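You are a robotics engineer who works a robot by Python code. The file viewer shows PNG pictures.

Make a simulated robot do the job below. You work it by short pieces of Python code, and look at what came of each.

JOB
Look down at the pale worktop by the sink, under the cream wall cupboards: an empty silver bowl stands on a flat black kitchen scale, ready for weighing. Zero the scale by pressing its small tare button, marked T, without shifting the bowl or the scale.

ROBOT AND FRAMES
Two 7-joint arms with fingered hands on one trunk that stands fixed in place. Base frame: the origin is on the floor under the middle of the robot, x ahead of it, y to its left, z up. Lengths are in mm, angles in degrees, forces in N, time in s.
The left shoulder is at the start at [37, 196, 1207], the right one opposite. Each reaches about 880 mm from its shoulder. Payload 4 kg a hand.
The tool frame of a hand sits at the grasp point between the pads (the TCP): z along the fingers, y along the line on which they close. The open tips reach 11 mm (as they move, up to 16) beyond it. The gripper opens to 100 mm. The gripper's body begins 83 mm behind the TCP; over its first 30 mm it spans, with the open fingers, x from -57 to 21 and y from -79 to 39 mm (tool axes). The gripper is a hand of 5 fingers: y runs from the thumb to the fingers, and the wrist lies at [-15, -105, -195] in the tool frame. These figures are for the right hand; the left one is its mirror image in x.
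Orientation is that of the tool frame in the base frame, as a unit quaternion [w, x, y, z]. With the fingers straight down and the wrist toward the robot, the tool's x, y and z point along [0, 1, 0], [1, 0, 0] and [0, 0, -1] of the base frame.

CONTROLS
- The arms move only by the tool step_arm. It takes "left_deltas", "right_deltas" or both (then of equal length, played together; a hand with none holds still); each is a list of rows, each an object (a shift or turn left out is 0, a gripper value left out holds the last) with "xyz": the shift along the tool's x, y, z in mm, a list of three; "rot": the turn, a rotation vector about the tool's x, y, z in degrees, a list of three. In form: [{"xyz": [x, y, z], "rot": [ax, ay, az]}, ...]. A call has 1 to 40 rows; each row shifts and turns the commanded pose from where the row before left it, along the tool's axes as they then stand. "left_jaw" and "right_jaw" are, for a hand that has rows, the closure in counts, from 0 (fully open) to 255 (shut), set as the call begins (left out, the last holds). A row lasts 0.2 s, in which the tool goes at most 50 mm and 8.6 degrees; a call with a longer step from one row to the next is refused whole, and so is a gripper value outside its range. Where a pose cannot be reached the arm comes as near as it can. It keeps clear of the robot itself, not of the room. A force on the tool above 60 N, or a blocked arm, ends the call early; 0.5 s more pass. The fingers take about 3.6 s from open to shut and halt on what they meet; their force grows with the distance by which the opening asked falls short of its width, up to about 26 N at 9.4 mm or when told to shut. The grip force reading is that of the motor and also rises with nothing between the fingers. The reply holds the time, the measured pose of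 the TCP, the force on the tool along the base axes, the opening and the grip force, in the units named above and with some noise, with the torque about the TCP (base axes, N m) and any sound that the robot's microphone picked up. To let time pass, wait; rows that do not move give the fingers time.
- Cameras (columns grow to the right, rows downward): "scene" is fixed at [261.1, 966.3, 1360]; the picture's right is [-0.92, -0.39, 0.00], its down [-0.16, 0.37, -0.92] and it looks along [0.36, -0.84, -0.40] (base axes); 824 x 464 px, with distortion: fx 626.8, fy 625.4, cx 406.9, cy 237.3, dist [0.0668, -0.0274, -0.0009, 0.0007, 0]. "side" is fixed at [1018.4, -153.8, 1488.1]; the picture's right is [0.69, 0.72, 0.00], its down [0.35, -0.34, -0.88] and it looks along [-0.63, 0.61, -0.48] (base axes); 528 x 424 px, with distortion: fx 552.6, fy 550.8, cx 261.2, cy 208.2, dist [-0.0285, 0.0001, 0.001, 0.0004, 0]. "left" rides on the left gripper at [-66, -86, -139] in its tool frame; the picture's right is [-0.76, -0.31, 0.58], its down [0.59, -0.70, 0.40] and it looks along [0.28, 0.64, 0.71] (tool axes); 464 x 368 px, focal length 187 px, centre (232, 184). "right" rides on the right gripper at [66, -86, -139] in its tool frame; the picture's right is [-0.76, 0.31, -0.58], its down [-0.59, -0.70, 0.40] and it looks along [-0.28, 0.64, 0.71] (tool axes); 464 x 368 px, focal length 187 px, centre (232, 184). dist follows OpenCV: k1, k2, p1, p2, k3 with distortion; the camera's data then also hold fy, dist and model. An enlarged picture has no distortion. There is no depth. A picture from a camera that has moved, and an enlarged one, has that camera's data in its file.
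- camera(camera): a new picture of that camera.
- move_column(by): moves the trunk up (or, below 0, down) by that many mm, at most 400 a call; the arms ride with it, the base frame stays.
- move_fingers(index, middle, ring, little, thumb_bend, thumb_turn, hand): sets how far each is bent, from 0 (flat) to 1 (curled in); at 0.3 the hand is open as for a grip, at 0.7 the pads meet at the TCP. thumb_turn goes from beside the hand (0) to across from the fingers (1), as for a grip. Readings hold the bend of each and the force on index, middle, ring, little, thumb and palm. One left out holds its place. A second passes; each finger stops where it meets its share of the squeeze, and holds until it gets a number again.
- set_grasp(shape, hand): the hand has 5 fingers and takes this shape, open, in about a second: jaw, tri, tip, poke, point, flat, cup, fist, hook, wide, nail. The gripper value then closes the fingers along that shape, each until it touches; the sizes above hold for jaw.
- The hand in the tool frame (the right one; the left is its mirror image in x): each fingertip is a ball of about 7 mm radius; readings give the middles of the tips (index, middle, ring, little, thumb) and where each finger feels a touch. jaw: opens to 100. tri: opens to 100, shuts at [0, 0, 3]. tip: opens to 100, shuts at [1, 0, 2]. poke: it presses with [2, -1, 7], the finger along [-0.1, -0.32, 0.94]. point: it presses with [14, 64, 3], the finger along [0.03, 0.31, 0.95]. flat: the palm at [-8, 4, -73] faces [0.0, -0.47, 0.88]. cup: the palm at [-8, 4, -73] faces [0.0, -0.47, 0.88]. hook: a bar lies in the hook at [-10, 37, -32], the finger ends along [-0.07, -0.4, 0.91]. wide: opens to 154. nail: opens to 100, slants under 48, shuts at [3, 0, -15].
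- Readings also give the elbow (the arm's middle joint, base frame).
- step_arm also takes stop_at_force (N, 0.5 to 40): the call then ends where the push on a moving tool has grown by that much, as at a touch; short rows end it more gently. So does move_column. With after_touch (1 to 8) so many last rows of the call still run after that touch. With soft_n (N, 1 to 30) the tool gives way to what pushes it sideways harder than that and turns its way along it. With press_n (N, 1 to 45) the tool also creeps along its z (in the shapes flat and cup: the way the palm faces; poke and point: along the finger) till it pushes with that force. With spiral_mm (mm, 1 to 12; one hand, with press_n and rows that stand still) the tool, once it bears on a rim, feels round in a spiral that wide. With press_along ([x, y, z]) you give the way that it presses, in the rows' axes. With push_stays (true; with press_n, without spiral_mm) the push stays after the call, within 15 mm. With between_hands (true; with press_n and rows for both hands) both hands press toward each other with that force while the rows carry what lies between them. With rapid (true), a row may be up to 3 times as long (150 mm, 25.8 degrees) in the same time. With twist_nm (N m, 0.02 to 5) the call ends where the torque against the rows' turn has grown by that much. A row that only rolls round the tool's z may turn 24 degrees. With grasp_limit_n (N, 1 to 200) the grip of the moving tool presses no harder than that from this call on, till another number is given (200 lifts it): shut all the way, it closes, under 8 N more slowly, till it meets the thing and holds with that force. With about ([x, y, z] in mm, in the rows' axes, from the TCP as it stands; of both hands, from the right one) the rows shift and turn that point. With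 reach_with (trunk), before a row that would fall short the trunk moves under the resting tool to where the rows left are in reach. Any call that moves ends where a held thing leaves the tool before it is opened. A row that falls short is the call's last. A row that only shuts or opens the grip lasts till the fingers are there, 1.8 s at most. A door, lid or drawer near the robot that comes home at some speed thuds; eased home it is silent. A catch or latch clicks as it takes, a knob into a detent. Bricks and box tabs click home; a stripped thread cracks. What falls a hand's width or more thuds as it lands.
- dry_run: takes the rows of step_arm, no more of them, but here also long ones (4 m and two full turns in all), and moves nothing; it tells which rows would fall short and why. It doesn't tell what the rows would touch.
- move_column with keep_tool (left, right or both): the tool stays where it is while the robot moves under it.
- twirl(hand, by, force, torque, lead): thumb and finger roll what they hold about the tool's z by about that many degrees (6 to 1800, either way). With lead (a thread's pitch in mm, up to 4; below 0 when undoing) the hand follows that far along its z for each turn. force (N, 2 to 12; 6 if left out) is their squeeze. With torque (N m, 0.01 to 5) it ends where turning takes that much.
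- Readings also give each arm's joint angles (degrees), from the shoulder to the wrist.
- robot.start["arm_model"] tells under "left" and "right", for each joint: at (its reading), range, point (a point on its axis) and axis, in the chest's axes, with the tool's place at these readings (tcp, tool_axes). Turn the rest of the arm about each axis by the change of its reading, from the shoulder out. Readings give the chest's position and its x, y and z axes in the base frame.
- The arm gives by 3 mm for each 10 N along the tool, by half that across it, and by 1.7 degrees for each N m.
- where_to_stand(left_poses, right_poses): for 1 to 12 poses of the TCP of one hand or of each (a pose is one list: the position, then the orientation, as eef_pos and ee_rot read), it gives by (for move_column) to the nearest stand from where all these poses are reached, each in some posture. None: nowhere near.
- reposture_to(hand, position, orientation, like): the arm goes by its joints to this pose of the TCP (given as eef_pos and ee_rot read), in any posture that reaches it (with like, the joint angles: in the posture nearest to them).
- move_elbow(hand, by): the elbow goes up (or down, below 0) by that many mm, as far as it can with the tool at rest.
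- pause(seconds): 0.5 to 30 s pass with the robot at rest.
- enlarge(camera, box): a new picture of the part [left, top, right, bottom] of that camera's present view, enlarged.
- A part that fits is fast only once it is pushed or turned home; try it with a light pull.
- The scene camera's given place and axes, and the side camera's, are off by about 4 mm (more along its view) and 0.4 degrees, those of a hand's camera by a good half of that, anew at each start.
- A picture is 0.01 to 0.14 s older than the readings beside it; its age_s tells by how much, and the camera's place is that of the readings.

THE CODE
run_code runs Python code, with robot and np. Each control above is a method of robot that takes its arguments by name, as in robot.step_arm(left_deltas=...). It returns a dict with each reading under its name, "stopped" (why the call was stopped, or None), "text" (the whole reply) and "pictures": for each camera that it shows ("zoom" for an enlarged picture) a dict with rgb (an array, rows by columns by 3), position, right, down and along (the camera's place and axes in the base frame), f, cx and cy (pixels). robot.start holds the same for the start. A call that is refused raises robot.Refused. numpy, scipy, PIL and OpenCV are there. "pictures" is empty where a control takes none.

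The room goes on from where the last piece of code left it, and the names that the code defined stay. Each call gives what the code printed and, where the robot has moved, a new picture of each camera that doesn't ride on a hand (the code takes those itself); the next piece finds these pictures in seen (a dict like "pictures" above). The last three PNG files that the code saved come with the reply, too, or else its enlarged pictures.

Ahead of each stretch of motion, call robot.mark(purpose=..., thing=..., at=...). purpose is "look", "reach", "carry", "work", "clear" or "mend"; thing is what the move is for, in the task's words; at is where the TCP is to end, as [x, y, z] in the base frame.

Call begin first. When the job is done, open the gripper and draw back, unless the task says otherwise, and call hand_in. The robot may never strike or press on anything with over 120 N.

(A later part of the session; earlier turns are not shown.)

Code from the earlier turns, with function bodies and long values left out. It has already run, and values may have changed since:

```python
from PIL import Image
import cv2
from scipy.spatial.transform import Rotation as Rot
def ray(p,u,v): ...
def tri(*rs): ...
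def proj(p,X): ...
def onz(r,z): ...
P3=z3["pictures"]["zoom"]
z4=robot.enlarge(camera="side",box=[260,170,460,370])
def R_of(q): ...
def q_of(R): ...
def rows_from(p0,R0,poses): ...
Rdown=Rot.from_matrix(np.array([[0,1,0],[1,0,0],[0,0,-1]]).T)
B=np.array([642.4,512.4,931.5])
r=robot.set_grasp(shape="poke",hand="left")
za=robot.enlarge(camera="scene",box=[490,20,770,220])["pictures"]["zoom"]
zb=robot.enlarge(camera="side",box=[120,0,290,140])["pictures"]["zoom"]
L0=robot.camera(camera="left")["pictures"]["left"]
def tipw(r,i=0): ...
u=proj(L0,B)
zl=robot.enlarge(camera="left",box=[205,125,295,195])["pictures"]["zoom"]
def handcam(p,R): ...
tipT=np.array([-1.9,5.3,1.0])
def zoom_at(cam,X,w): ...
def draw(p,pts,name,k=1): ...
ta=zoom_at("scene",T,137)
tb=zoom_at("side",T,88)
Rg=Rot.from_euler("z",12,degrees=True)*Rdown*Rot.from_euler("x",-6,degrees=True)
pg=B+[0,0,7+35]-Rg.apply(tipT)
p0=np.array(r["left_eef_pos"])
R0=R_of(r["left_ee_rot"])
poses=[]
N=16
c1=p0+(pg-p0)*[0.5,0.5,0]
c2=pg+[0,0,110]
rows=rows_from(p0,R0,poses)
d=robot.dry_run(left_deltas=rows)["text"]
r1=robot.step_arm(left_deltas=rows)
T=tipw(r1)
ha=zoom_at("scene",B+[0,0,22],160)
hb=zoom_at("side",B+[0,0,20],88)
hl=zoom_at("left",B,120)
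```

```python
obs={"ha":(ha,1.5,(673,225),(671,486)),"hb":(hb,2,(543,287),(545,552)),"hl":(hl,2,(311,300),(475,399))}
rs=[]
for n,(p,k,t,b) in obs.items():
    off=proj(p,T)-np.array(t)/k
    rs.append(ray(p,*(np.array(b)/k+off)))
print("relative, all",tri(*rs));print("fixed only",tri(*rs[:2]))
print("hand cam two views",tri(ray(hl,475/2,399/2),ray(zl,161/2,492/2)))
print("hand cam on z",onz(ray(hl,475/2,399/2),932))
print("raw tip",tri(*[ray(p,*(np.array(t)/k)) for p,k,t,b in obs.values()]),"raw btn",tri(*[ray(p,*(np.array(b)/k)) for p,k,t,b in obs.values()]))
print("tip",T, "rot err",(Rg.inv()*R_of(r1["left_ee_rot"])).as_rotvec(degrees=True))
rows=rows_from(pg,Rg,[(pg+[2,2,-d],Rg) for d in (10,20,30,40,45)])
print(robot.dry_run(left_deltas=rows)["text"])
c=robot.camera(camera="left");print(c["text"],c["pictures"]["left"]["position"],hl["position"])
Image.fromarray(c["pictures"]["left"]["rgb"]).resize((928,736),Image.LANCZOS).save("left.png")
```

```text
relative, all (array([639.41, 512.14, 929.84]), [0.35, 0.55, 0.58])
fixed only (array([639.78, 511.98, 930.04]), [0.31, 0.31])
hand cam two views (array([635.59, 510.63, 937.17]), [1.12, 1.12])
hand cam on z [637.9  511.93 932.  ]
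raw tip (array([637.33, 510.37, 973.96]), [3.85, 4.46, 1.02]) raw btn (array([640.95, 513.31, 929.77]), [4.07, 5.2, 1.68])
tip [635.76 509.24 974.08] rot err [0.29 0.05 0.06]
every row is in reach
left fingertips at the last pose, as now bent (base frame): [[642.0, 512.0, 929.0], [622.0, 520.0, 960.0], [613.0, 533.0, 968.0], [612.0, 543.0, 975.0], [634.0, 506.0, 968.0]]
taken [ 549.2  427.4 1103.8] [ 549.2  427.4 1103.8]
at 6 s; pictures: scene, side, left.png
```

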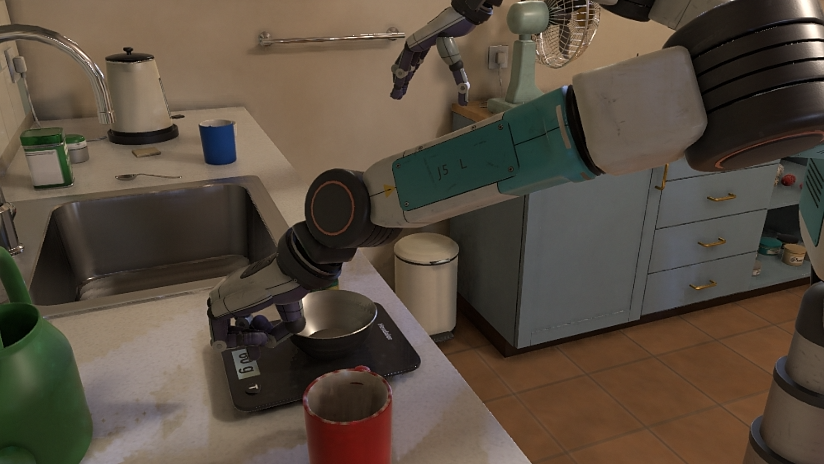

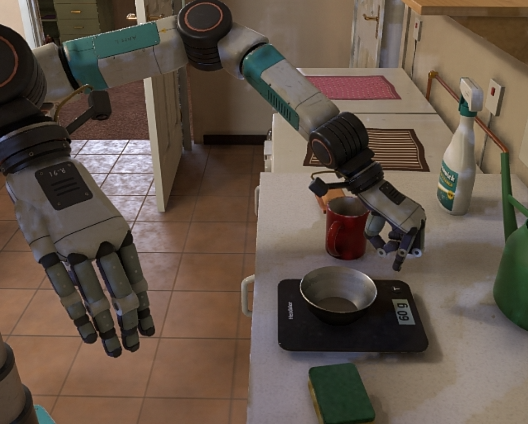

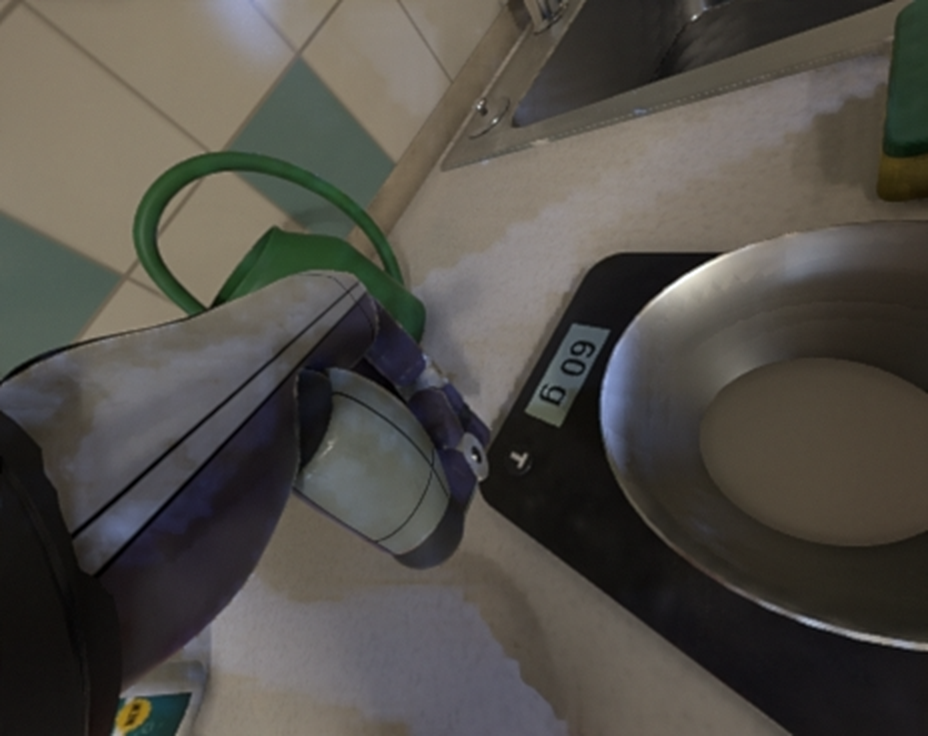

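```python
B2=np.array([639.0,512.0,930.3])
def wrows(ds,R=Rg): return [{"xyz":[float(v) for v in R.inv().apply(d)]} for d in ds]
tipT=np.array(r1["left_fingertips"][0])
robot.mark(purpose="reach",thing="tare button of the kitchen scale",at=[float(v) for v in B2+[0,0,14]-Rg.apply(tipT)])
D=np.array([1.8,2.4,-30.0])
r2=robot.step_arm(left_deltas=wrows([D*f for f in (0.2,0.35,0.3,0.15)]))
T2=tipw(r2);print(r2["stopped"],T2,r2["left_ft_force"],r2["left_finger forces"],r2["left_joint angles"])
e=B2-T2
assert r2["stopped"] is None and np.linalg.norm(e[:2])<5
robot.mark(purpose="work",thing="tare button of the kitchen scale",at=[float(v) for v in B2+[0,0,5]-Rg.apply(tipT)])
down=[[e[0]/2,e[1]/2,-2.0],[e[0]/2,e[1]/2,-1.5]]+[[0,0,-1.0]]*12
up=[[0,0,0],[0,0,4],[0,0,8],[0,0,8]]
r3=robot.step_arm(left_deltas=wrows(down+up),stop_at_force=4.5,after_touch=len(up))
print(r3["text"]);print(tipw(r3))
ha=zoom_at("scene",B+[0,0,10],160);hb=zoom_at("side",B+[0,0,0],100);hl=zoom_at("left",B,160)
for p,n,k in((ha,"ha.png",1),(hb,"hb.png",1.5),(hl,"hl.png",1.5)): draw(p,[],n,k)
```

```text
None [639.66 511.14 945.58] [-0.3, -0.1, -0.3] [0.0, 0.0, 0.0, 0.0, 0.0, 0.0] [-61.4, 123.1, 31.0, 71.3, 94.7, -20.5, 30.4]
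time_s: 13.0
left_eef_pos: [636.8, 516.3, 954.9]
left_ee_rot: [0.031, 0.629, 0.776, 0.039]
left_ft_force: [0.2, -0.4, 0.2]
left_moment: [0.03, 0.04, -0.04]
left_grip_width: 0.0
left_grasp_force: 0.0
left_shape: poke
left_bend: [0.72, 0.91, 0.94, 0.95, 1.0, 1.0]
left_finger forces: [0.1, 0.0, 0.0, 0.0, 0.0, 0.0]
left_fingertips: [[-2.8, 1.9, -0.7], [9.6, -11.5, -32.3], [24.0, -17.3, -40.6], [34.4, -16.1, -47.9], [-6.9, -2.7, -39.1]]
left_joint angles: [-58.5, 124.1, 27.5, 71.5, 98.5, -20.1, 28.5]
left_elbow: [226.9, 473.1, 1278.7]
right_eef_pos: [622.6, 25.6, 1163.8]
right_ee_rot: [-0.001, 0.707, 0.707, 0.0]
right_ft_force: [-0.2, -0.6, 0.1]
right_moment: [-0.03, -0.05, 0.01]
right_grip_width: 99.9
right_grasp_force: 0.1
right_shape: jaw
right_bend: [0.3, 0.3, 0.3, 0.3, 0.3, 0.98]
right_finger forces: [0.0, 0.0, 0.1, 0.0, 0.0, 0.0]
right_fingertips: [[5.7, 55.4, -0.5], [-11.2, 56.9, 4.3], [-28.3, 56.8, 0.2], [-42.9, 52.9, -20.3], [-0.6, -57.5, 2.8]]
right_joint angles: [112.5, 15.7, -92.6, 79.6, -105.6, 79.9, -114.4]
right_elbow: [358.0, -260.2, 1316.2]
left joints allow a turn about the tool's z of: [0.0, 0.0]
a touch in row 11; it went on from row 15
trunk travel left (down, up): [-404.0, 343.0]
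chest position: [17.8, -0.3, 1207.5]
chest axes: [[0.9984, 0.0, -0.0561], [0.0, 1.0, -0.0001], [0.0561, 0.0001, 0.9984]]
heard: click
[639.16 513.94 955.78]
at 13 s; pictures: scene, side, ha.png, hb.png, hl.png
```

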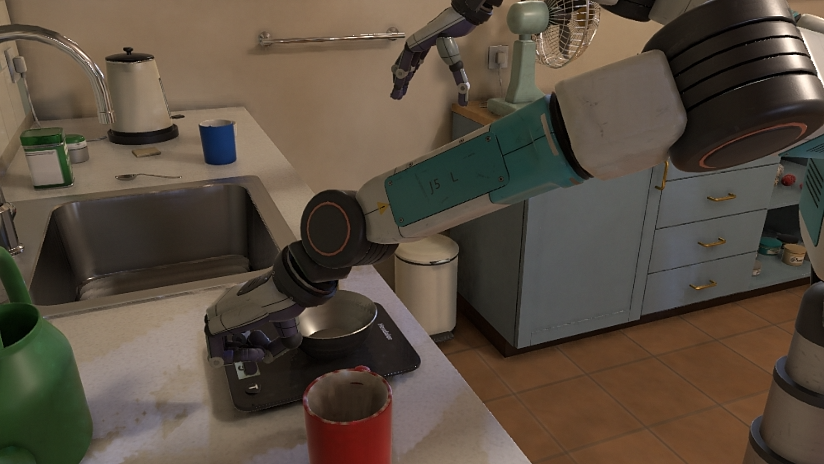

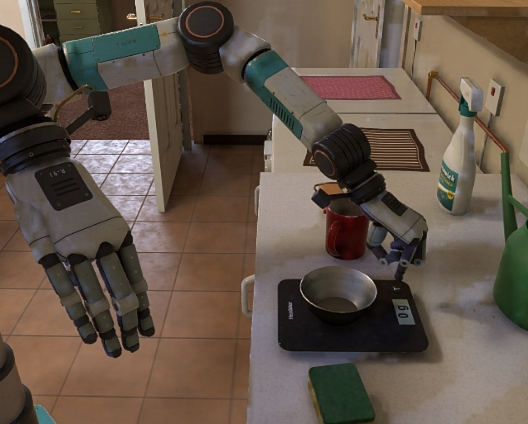

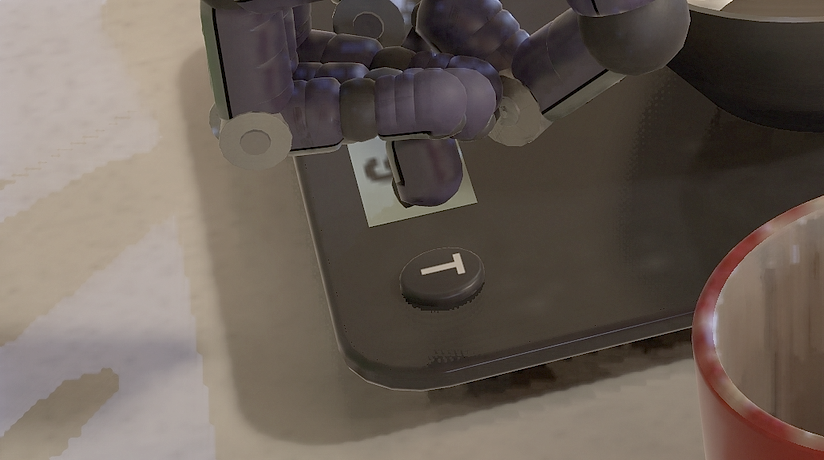

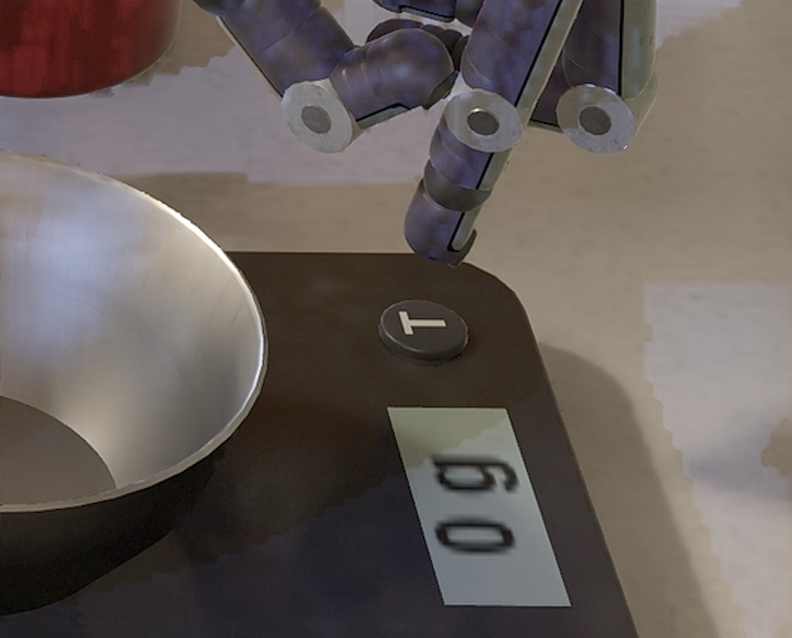

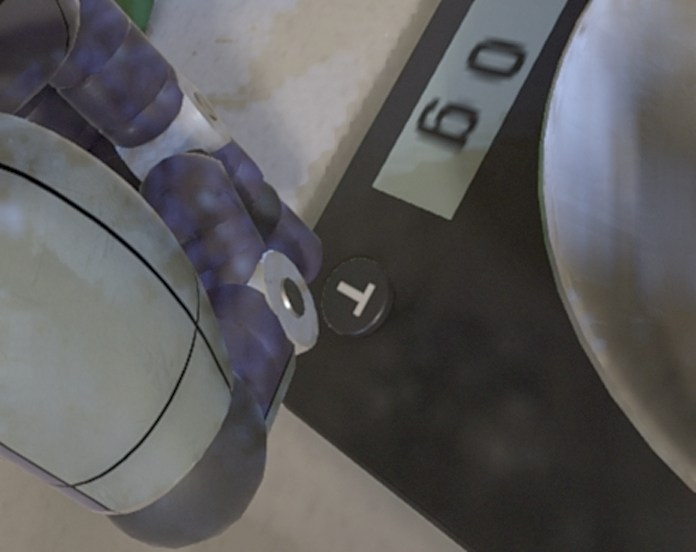

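```python
p0=np.array(r3["left_eef_pos"]);pe=np.array([505.,470.,1125.])
c1=p0+[0,0,90];c2=pe+[60,20,-30];poses=[];N=10
for i in range(1,N+1):
    t=i/N;s=t*t*(3-2*t)
    poses.append(((1-s)**3*p0+3*(1-s)**2*s*c1+3*(1-s)*s*s*c2+s**3*pe,Rg))
rows=rows_from(p0,Rg,poses)
d=robot.dry_run(left_deltas=rows)["text"];print(d)
assert "every row is in reach" in d
robot.mark(purpose="clear",thing="kitchen scale",at=[float(v) for v in pe])
r4=robot.step_arm(left_deltas=rows,left_jaw=0)
print(r4["stopped"],r4["left_eef_pos"],r4["left_grip_width"],[l for l in r4["text"].splitlines() if "heard" in l])
if r4["stopped"] is None and r4["left_grip_width"]<50:
    r5=robot.set_grasp(shape="jaw",hand="left");print(r5["left_grip_width"],r5["left_ft_force"])
f3=robot.enlarge(camera="scene",box=[190,250,450,464])["pictures"]["zoom"]
f4=robot.enlarge(camera="side",box=[260,170,460,370])["pictures"]["zoom"]
Image.fromarray(np.vstack([P3["rgb"],f3["rgb"]])).save("cmp_scene.png")
a=z4["pictures"]["zoom"]["rgb"];b=f4["rgb"]
Image.fromarray(np.hstack([a,b,np.clip(3*np.abs(a.astype(int)-b),0,255).astype(np.uint8)])).save("cmp_side.png")
```

```text
every row is in reach
left fingertips at the last pose, as now bent (base frame): [[509.0, 467.0, 1126.0], [489.0, 475.0, 1156.0], [480.0, 488.0, 1165.0], [479.0, 498.0, 1172.0], [501.0, 461.0, 1164.0]]
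None [506.5, 468.2, 1125.3] 0.0 []
98.5 [0.0, 0.5, 0.1]
at 16 s; pictures: scene, side, cmp_scene.png, cmp_side.png
```

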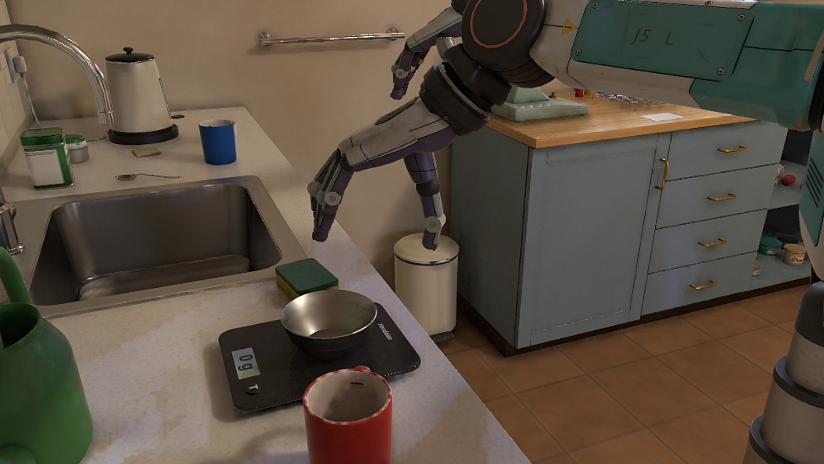

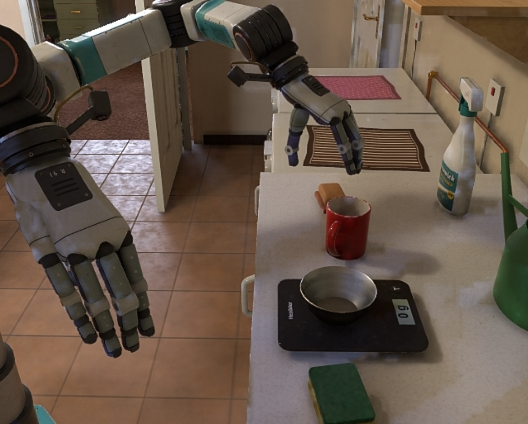

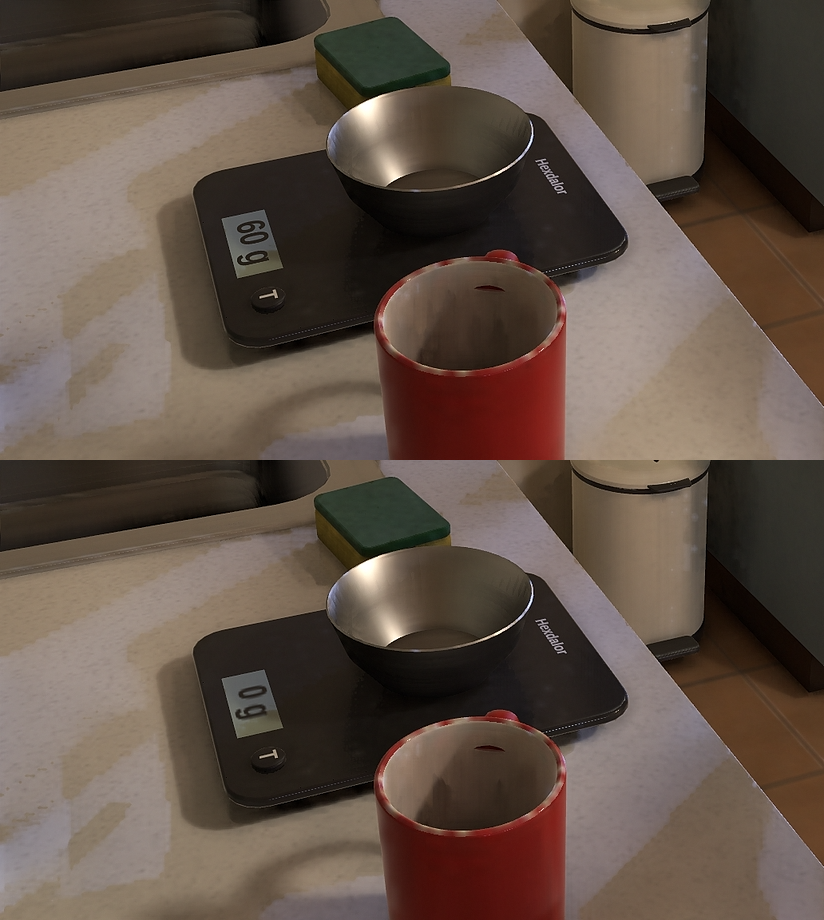

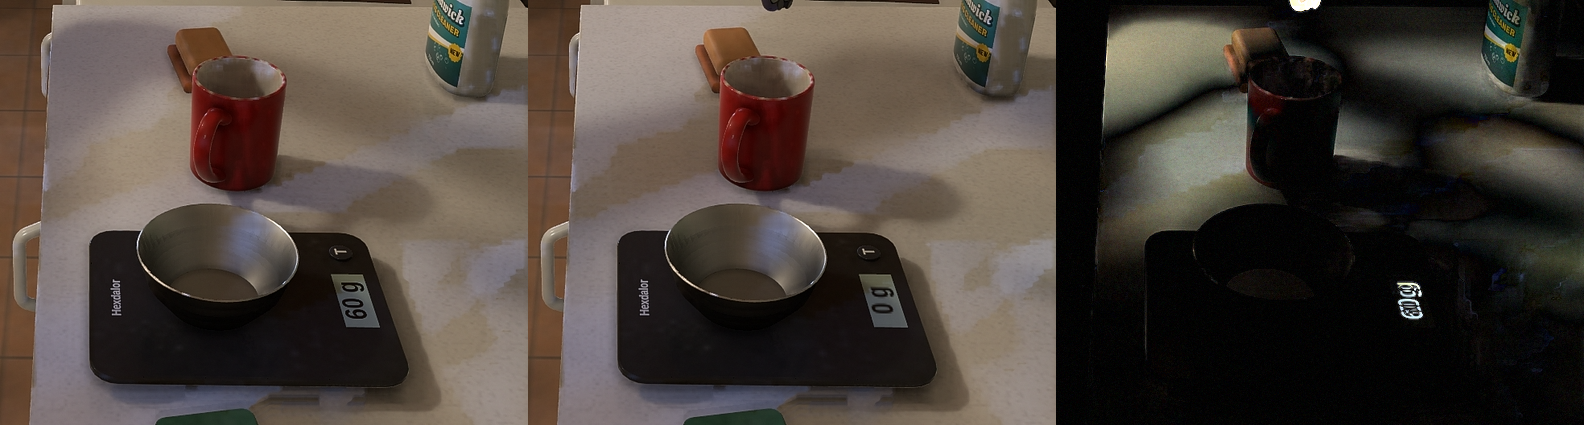

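Request:
hand_in()

```text
Handed in.
```

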